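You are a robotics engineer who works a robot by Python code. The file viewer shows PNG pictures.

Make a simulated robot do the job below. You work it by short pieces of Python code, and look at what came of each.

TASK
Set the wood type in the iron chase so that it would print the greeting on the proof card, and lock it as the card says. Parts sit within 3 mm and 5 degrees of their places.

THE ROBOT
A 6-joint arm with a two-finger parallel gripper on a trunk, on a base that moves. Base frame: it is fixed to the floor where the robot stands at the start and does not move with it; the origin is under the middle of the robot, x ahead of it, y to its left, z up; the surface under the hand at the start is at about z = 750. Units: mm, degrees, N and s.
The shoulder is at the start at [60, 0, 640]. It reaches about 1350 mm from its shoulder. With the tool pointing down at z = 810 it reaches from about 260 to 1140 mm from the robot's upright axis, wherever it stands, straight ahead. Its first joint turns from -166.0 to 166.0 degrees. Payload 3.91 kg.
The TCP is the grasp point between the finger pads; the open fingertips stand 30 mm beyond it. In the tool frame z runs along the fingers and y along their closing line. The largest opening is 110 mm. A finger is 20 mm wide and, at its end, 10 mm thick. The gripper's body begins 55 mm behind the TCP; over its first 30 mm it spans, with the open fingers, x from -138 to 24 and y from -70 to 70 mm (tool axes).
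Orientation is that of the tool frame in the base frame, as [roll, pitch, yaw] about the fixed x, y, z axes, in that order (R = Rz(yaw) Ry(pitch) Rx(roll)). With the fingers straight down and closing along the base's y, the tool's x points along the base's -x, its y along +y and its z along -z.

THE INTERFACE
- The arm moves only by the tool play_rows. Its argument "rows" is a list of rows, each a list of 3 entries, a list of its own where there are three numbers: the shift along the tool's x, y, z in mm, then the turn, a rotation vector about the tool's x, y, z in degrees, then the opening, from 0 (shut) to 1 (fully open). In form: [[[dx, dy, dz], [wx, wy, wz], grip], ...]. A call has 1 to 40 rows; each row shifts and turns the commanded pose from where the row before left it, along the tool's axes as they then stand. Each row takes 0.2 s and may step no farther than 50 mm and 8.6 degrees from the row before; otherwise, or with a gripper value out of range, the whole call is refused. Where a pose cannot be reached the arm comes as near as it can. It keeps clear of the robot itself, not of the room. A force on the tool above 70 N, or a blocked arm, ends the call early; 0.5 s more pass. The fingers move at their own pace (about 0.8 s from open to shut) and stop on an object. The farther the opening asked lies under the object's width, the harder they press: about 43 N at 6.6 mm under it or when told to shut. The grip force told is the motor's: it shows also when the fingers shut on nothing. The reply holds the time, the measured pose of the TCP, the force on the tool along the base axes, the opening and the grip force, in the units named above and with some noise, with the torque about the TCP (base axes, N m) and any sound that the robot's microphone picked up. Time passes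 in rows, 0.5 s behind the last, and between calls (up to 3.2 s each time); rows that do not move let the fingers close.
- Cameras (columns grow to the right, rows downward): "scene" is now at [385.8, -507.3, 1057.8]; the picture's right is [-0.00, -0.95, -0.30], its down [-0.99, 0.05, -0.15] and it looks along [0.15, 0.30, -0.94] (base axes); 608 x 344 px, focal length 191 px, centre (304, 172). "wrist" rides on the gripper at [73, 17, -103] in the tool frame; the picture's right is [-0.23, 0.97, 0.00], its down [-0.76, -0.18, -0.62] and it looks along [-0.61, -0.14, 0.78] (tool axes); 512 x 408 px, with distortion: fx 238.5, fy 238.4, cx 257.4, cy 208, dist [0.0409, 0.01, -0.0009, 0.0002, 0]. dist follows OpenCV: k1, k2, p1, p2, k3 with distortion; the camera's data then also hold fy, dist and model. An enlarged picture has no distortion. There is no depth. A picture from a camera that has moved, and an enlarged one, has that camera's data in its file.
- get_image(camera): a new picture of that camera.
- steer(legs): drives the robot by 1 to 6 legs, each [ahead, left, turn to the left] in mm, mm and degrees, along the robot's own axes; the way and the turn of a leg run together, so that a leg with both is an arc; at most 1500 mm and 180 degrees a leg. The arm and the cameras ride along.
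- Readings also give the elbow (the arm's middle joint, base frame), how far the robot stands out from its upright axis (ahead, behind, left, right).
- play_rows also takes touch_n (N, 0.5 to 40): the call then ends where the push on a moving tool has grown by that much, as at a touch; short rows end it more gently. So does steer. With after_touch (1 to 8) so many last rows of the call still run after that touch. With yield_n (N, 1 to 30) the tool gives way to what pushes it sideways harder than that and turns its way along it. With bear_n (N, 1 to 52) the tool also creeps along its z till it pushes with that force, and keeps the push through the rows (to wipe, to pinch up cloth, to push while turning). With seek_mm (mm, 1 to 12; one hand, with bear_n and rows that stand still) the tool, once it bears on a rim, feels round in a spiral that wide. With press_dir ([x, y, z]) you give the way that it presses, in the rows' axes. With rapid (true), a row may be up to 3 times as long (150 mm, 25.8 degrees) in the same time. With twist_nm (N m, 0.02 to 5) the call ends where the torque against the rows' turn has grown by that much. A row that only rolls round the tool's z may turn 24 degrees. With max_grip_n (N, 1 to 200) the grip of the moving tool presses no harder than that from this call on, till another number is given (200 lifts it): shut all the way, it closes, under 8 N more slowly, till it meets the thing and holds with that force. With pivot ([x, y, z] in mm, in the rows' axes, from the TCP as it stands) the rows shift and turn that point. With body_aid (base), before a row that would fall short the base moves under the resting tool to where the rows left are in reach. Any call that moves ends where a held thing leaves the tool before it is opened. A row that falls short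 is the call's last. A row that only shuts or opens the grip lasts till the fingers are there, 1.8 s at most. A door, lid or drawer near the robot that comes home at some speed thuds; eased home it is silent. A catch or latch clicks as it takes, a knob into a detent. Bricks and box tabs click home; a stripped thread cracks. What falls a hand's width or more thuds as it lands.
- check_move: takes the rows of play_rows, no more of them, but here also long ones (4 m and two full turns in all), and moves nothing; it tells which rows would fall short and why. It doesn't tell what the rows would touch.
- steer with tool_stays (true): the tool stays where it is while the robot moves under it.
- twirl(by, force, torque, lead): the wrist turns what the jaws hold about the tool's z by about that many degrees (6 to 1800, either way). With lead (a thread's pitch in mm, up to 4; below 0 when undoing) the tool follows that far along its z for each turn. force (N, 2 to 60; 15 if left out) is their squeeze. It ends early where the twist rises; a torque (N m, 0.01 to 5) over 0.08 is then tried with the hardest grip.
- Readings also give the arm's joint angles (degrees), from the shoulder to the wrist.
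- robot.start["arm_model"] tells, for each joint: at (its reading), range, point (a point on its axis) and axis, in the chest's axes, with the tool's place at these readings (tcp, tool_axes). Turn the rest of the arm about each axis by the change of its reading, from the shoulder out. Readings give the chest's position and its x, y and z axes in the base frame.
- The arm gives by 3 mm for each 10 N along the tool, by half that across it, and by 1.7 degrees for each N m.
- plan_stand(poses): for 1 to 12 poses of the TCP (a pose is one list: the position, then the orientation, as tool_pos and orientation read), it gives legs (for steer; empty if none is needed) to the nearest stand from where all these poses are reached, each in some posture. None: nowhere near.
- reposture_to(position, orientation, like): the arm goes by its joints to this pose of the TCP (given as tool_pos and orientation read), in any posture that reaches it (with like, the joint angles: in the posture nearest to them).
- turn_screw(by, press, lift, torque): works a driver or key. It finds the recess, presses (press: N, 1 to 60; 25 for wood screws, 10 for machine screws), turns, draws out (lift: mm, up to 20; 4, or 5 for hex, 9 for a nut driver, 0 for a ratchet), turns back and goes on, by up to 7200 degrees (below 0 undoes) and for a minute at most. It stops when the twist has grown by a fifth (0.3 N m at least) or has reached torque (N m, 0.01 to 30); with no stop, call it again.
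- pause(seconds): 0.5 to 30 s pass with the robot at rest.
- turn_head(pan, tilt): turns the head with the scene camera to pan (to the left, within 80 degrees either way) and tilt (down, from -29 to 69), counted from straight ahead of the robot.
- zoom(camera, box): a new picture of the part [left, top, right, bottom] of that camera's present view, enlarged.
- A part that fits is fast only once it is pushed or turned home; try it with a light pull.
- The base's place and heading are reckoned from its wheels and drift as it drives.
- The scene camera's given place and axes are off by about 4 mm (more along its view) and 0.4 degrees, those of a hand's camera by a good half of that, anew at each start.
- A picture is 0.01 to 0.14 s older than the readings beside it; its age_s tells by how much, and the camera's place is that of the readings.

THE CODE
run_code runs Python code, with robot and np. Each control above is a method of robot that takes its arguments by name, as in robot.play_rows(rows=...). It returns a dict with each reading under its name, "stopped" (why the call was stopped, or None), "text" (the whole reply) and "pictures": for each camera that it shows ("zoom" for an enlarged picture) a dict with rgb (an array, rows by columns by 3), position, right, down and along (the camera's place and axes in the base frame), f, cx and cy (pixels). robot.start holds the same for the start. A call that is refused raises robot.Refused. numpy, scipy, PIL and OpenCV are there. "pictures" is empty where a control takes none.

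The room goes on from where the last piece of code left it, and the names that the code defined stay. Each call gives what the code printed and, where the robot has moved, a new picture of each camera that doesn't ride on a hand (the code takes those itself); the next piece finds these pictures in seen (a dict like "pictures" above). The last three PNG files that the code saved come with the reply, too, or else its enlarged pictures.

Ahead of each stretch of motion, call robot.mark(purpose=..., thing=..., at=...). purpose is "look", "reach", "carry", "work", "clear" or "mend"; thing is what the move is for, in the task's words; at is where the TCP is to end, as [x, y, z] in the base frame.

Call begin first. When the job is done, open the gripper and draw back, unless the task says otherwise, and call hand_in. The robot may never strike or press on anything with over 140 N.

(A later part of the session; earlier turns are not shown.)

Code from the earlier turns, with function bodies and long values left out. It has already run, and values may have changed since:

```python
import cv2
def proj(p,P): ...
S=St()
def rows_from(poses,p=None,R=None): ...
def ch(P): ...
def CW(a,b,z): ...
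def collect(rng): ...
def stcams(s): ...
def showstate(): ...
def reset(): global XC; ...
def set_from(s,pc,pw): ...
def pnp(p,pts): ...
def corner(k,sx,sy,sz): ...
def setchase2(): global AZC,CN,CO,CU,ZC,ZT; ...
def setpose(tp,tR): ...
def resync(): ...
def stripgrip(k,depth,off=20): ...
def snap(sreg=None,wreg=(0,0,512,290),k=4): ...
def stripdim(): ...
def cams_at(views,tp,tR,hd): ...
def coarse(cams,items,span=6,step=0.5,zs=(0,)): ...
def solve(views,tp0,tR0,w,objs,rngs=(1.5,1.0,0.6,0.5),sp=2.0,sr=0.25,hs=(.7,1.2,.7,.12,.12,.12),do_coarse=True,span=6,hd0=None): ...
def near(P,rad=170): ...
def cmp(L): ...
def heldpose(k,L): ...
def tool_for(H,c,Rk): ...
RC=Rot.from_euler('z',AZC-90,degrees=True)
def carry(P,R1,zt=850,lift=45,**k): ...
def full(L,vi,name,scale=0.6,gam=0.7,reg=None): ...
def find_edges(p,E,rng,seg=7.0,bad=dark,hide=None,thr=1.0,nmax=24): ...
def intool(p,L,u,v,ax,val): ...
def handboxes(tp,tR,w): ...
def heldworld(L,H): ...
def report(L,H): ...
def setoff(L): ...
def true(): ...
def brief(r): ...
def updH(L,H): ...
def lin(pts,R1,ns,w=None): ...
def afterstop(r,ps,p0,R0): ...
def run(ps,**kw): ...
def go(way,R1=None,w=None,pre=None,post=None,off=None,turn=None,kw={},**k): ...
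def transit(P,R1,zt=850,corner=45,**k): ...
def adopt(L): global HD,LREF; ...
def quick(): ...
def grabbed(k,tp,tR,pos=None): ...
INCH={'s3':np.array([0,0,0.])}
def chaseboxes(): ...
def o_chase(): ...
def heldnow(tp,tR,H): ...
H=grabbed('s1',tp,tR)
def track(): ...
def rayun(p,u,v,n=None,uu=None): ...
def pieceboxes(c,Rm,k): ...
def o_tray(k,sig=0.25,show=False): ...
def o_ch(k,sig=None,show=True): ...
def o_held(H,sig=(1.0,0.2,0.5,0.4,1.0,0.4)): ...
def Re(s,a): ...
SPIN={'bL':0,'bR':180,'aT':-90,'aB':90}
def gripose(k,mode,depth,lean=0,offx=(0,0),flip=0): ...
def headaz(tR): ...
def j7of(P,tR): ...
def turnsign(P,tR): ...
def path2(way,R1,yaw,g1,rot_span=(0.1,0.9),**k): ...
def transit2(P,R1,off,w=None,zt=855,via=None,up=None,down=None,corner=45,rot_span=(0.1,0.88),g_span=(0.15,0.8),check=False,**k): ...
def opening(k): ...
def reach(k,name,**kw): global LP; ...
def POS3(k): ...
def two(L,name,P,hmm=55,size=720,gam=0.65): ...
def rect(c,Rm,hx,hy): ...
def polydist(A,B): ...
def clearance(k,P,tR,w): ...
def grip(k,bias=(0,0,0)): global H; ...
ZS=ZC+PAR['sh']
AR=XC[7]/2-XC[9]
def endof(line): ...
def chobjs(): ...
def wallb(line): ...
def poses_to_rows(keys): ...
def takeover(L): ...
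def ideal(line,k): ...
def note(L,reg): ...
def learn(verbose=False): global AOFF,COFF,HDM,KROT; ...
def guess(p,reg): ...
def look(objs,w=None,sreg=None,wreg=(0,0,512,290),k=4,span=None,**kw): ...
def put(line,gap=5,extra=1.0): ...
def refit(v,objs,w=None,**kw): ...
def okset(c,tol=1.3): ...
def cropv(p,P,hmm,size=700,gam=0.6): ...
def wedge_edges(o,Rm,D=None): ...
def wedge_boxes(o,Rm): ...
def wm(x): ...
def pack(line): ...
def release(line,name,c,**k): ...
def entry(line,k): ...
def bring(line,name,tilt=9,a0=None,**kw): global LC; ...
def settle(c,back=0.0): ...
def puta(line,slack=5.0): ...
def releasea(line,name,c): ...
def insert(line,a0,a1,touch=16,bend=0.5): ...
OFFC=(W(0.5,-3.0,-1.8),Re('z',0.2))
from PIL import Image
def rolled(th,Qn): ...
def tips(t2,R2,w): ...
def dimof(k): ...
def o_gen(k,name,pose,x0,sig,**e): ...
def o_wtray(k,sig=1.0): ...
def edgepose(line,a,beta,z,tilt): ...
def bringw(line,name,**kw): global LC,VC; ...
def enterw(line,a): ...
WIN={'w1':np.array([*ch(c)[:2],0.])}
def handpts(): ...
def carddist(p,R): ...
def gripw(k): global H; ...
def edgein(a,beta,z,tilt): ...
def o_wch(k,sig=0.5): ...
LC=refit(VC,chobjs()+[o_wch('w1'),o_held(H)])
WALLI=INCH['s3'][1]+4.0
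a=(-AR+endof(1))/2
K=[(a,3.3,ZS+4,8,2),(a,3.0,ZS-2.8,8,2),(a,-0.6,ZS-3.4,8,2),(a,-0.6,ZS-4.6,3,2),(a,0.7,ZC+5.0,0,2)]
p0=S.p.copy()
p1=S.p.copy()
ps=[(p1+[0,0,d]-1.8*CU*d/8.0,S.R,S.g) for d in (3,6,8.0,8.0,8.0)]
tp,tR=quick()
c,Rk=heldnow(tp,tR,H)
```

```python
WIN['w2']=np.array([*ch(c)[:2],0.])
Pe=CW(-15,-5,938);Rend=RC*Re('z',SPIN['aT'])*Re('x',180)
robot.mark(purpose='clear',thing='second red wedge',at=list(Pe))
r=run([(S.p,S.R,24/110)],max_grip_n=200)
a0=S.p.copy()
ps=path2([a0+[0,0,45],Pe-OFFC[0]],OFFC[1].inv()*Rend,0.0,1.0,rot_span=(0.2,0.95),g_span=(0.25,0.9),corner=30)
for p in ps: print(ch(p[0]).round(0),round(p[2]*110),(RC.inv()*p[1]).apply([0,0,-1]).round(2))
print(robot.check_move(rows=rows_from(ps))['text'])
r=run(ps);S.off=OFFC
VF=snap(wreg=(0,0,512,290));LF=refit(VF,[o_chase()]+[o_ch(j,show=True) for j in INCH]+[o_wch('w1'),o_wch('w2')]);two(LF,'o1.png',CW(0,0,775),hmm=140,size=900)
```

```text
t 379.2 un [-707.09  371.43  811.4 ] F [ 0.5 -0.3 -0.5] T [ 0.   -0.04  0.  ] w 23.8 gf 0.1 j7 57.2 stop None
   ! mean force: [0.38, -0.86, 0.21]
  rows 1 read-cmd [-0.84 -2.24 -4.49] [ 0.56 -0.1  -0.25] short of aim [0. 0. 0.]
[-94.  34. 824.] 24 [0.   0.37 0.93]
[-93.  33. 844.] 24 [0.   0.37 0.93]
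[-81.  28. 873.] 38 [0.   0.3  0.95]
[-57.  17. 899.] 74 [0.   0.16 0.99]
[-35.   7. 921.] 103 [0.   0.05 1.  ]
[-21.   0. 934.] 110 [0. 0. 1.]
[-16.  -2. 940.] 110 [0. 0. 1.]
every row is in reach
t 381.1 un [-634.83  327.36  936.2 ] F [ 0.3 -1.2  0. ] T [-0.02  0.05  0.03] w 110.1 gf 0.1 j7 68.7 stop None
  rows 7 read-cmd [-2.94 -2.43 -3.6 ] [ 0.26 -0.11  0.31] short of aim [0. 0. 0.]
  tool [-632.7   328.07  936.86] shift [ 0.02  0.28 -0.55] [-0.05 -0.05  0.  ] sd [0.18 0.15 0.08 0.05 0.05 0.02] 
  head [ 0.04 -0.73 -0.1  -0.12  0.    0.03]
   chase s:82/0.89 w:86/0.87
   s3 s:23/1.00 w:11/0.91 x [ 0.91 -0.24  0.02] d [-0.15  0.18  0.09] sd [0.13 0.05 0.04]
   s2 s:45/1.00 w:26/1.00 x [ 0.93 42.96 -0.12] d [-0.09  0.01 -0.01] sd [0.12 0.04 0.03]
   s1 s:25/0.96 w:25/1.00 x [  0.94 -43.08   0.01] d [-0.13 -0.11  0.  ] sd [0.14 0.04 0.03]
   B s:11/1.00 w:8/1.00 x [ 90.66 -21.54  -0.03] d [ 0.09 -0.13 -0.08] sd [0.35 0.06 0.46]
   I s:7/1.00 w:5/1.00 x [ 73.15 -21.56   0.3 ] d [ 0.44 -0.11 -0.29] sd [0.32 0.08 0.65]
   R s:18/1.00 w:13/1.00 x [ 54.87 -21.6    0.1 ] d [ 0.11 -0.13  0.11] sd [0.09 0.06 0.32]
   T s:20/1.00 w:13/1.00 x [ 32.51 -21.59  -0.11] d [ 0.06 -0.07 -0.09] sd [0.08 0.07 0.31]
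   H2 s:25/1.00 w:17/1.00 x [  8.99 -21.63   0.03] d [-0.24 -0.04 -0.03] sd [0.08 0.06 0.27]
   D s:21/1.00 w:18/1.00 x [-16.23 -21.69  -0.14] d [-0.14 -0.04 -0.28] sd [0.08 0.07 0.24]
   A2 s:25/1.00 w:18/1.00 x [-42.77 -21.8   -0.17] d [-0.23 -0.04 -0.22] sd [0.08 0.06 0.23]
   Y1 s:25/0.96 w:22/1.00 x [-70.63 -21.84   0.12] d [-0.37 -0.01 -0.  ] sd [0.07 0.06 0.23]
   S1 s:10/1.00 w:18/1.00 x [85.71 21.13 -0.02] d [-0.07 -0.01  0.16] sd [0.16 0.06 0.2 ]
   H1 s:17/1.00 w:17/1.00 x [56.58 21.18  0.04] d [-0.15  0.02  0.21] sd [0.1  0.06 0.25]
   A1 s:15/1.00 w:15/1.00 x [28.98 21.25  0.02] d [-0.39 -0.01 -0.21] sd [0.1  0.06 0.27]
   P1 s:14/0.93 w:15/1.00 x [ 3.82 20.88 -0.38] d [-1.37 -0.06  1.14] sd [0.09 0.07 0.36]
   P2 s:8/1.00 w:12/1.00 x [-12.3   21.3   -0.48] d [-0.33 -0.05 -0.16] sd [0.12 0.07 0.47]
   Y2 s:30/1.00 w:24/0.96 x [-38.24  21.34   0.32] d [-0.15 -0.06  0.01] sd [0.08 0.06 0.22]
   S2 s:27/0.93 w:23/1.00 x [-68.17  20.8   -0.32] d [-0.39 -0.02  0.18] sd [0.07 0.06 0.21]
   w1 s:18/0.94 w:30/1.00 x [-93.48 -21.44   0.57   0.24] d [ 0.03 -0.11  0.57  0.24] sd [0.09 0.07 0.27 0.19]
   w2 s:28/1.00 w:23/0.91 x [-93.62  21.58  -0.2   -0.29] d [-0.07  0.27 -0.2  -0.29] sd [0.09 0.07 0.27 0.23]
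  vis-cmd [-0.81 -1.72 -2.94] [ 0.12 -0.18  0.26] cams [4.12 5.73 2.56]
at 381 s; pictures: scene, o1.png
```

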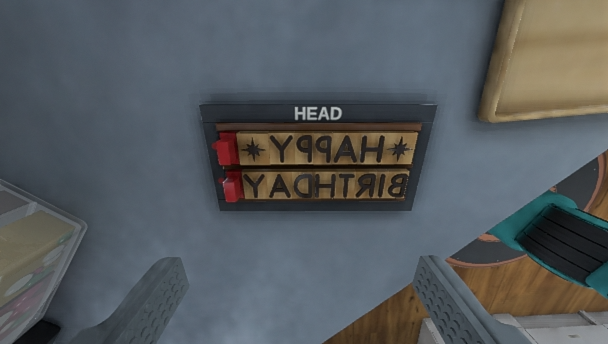

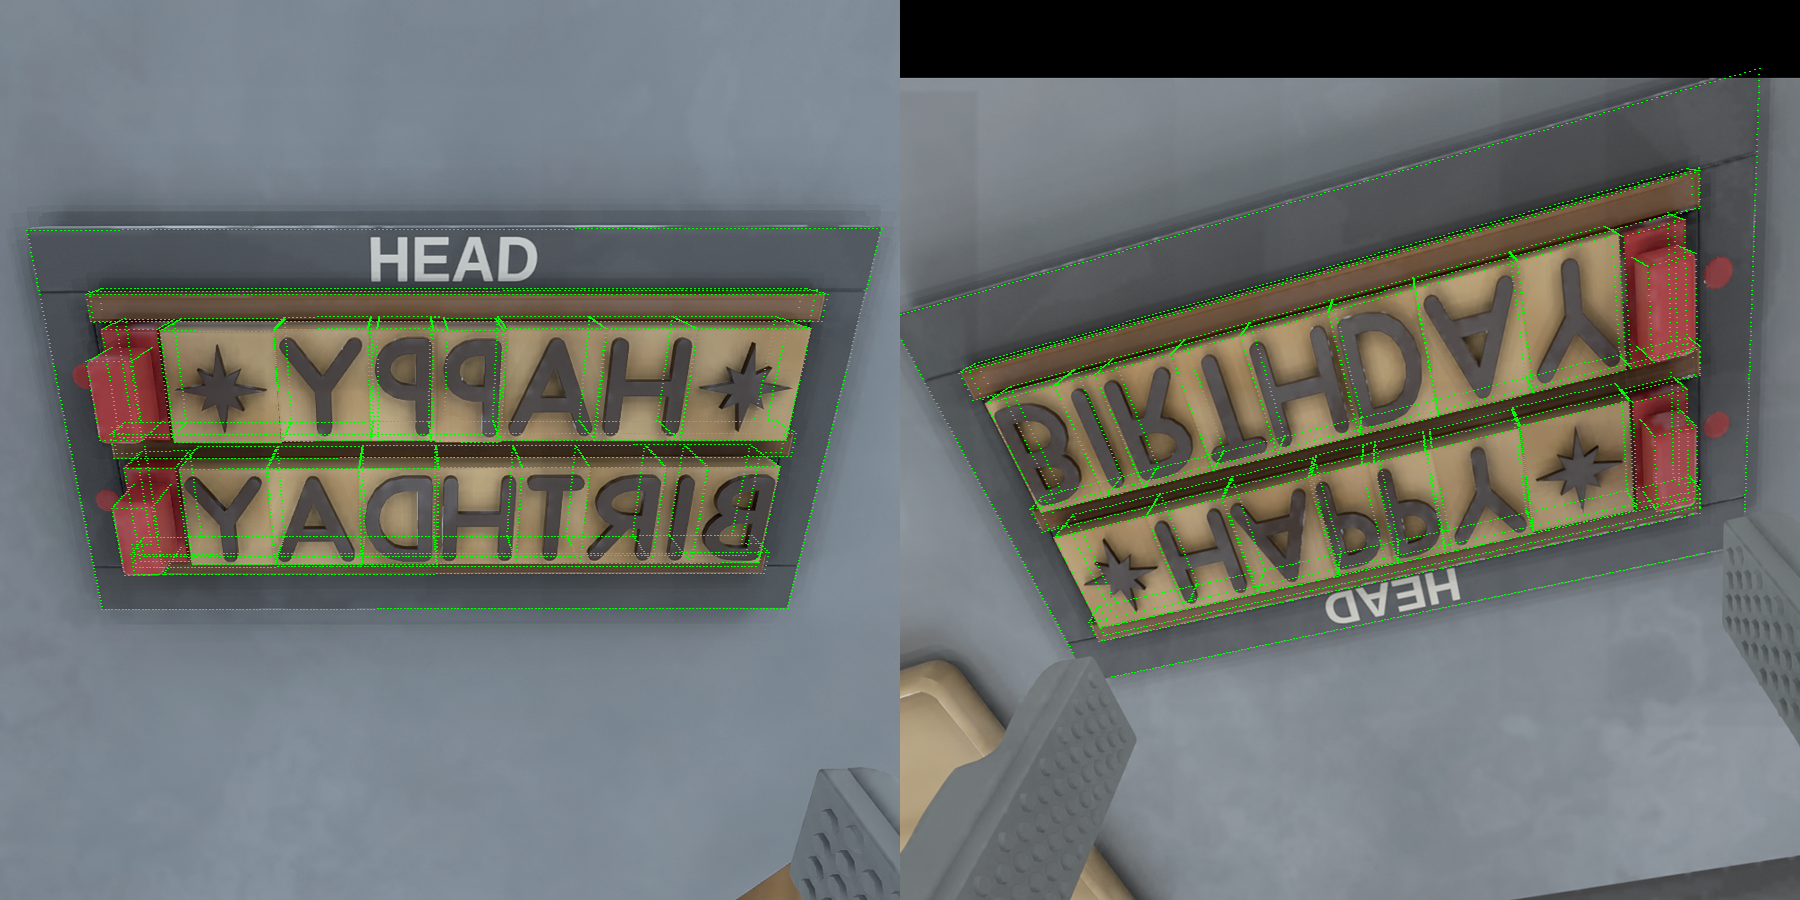

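```python
outs=[]
for p in LF['cams']:
    aa,bb=np.meshgrid(np.arange(130,-130,-0.2),np.arange(70,-70,-0.2))
    Pg=CW(0,0,ZC+23)+aa[...,None]*CU+bb[...,None]*CN
    uv=proj(p,Pg.reshape(-1,3)).reshape(*aa.shape,2).astype(np.float32)
    t=cv2.remap(p['rgb'],uv[...,0],uv[...,1],cv2.INTER_CUBIC);outs.append(((t/255.)**0.7*255).astype(np.uint8))
Image.fromarray(np.vstack(outs)).save('o2.png')
Image.open('card.png').save('o3.png')
```

```text
at 381 s; pictures: o2.png, o3.png
```

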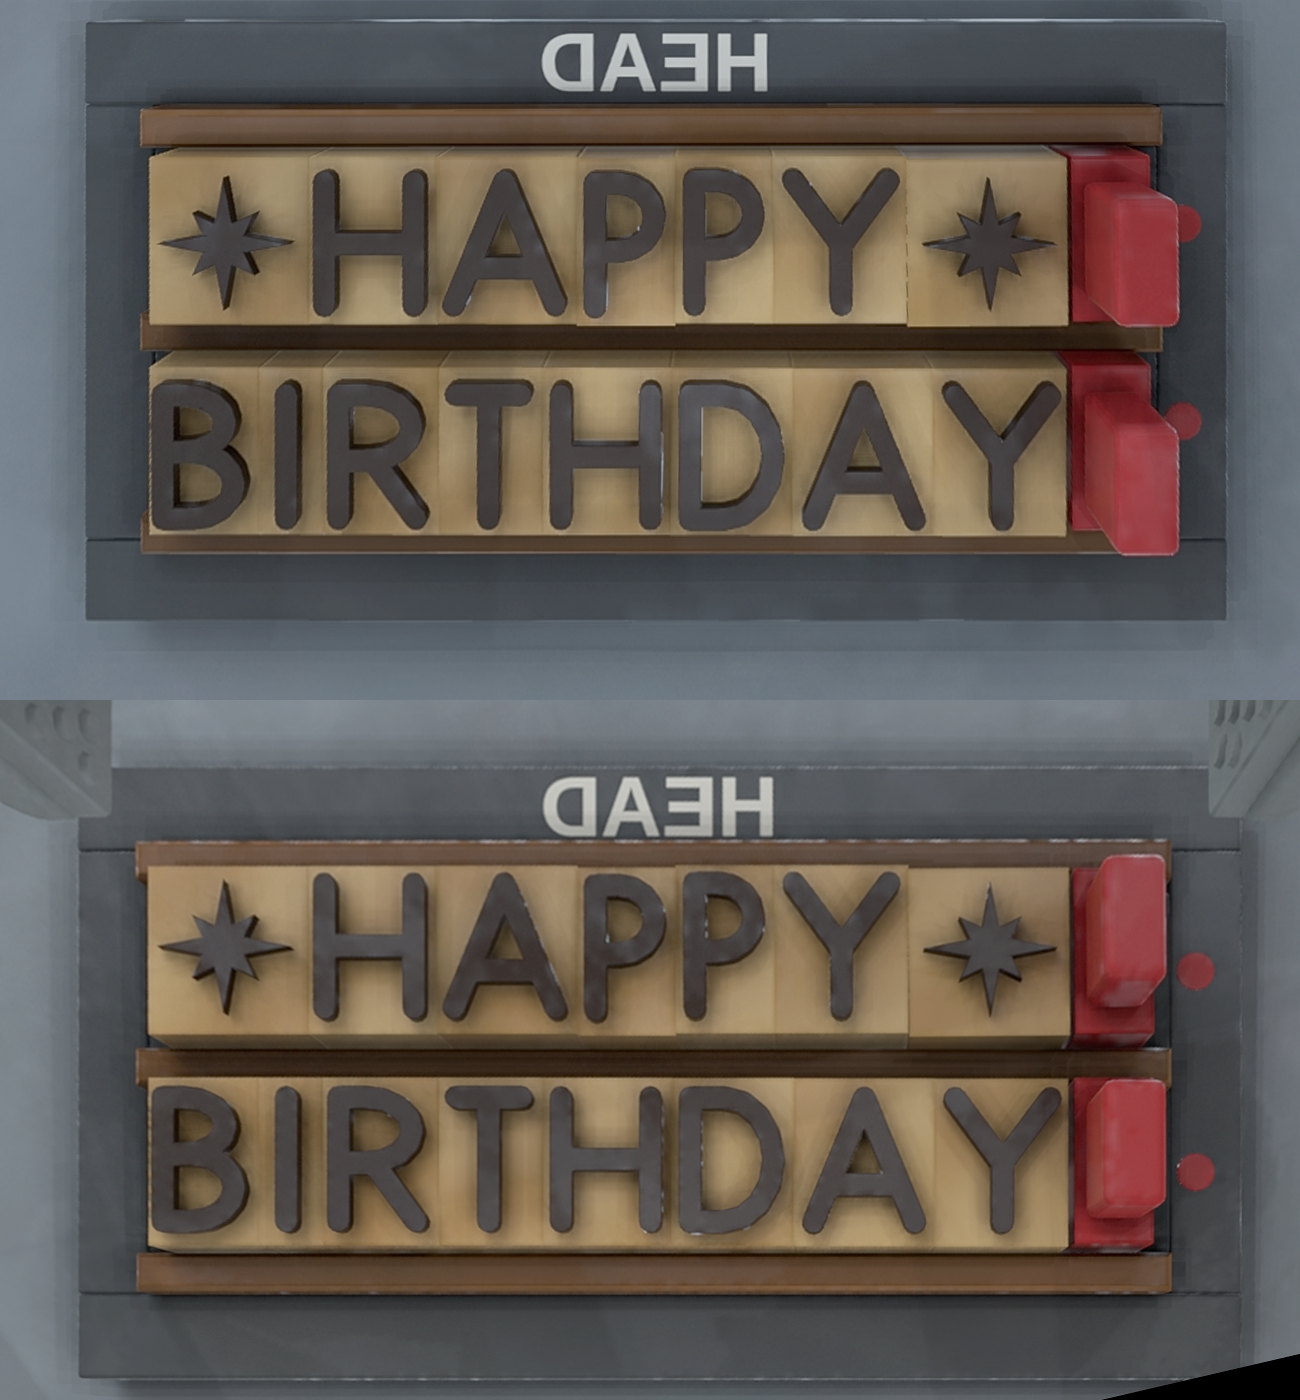

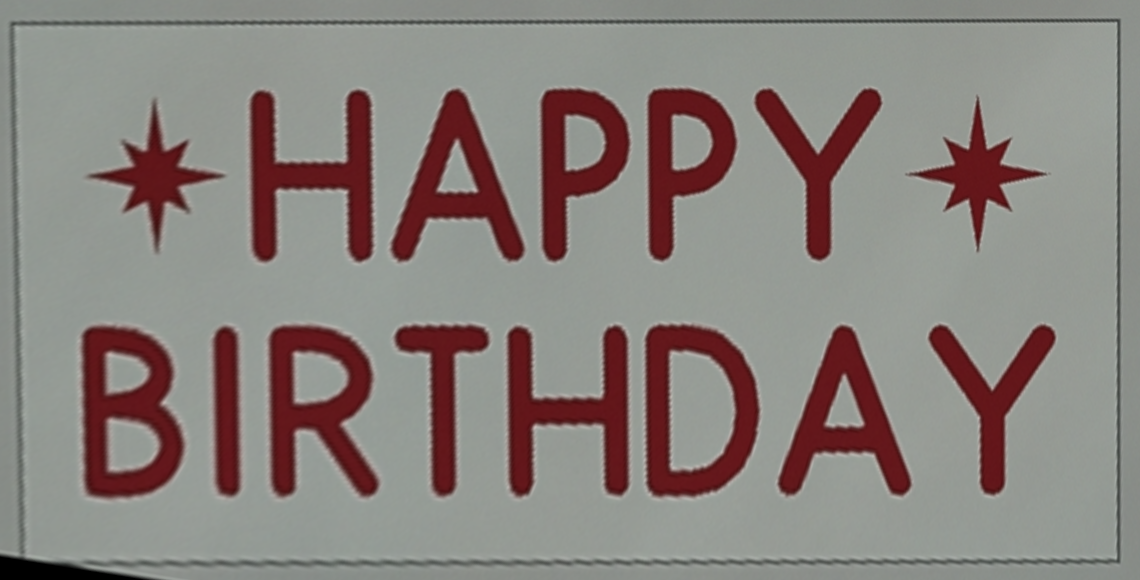

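Request:
hand_in()

```text
Handed in.
```

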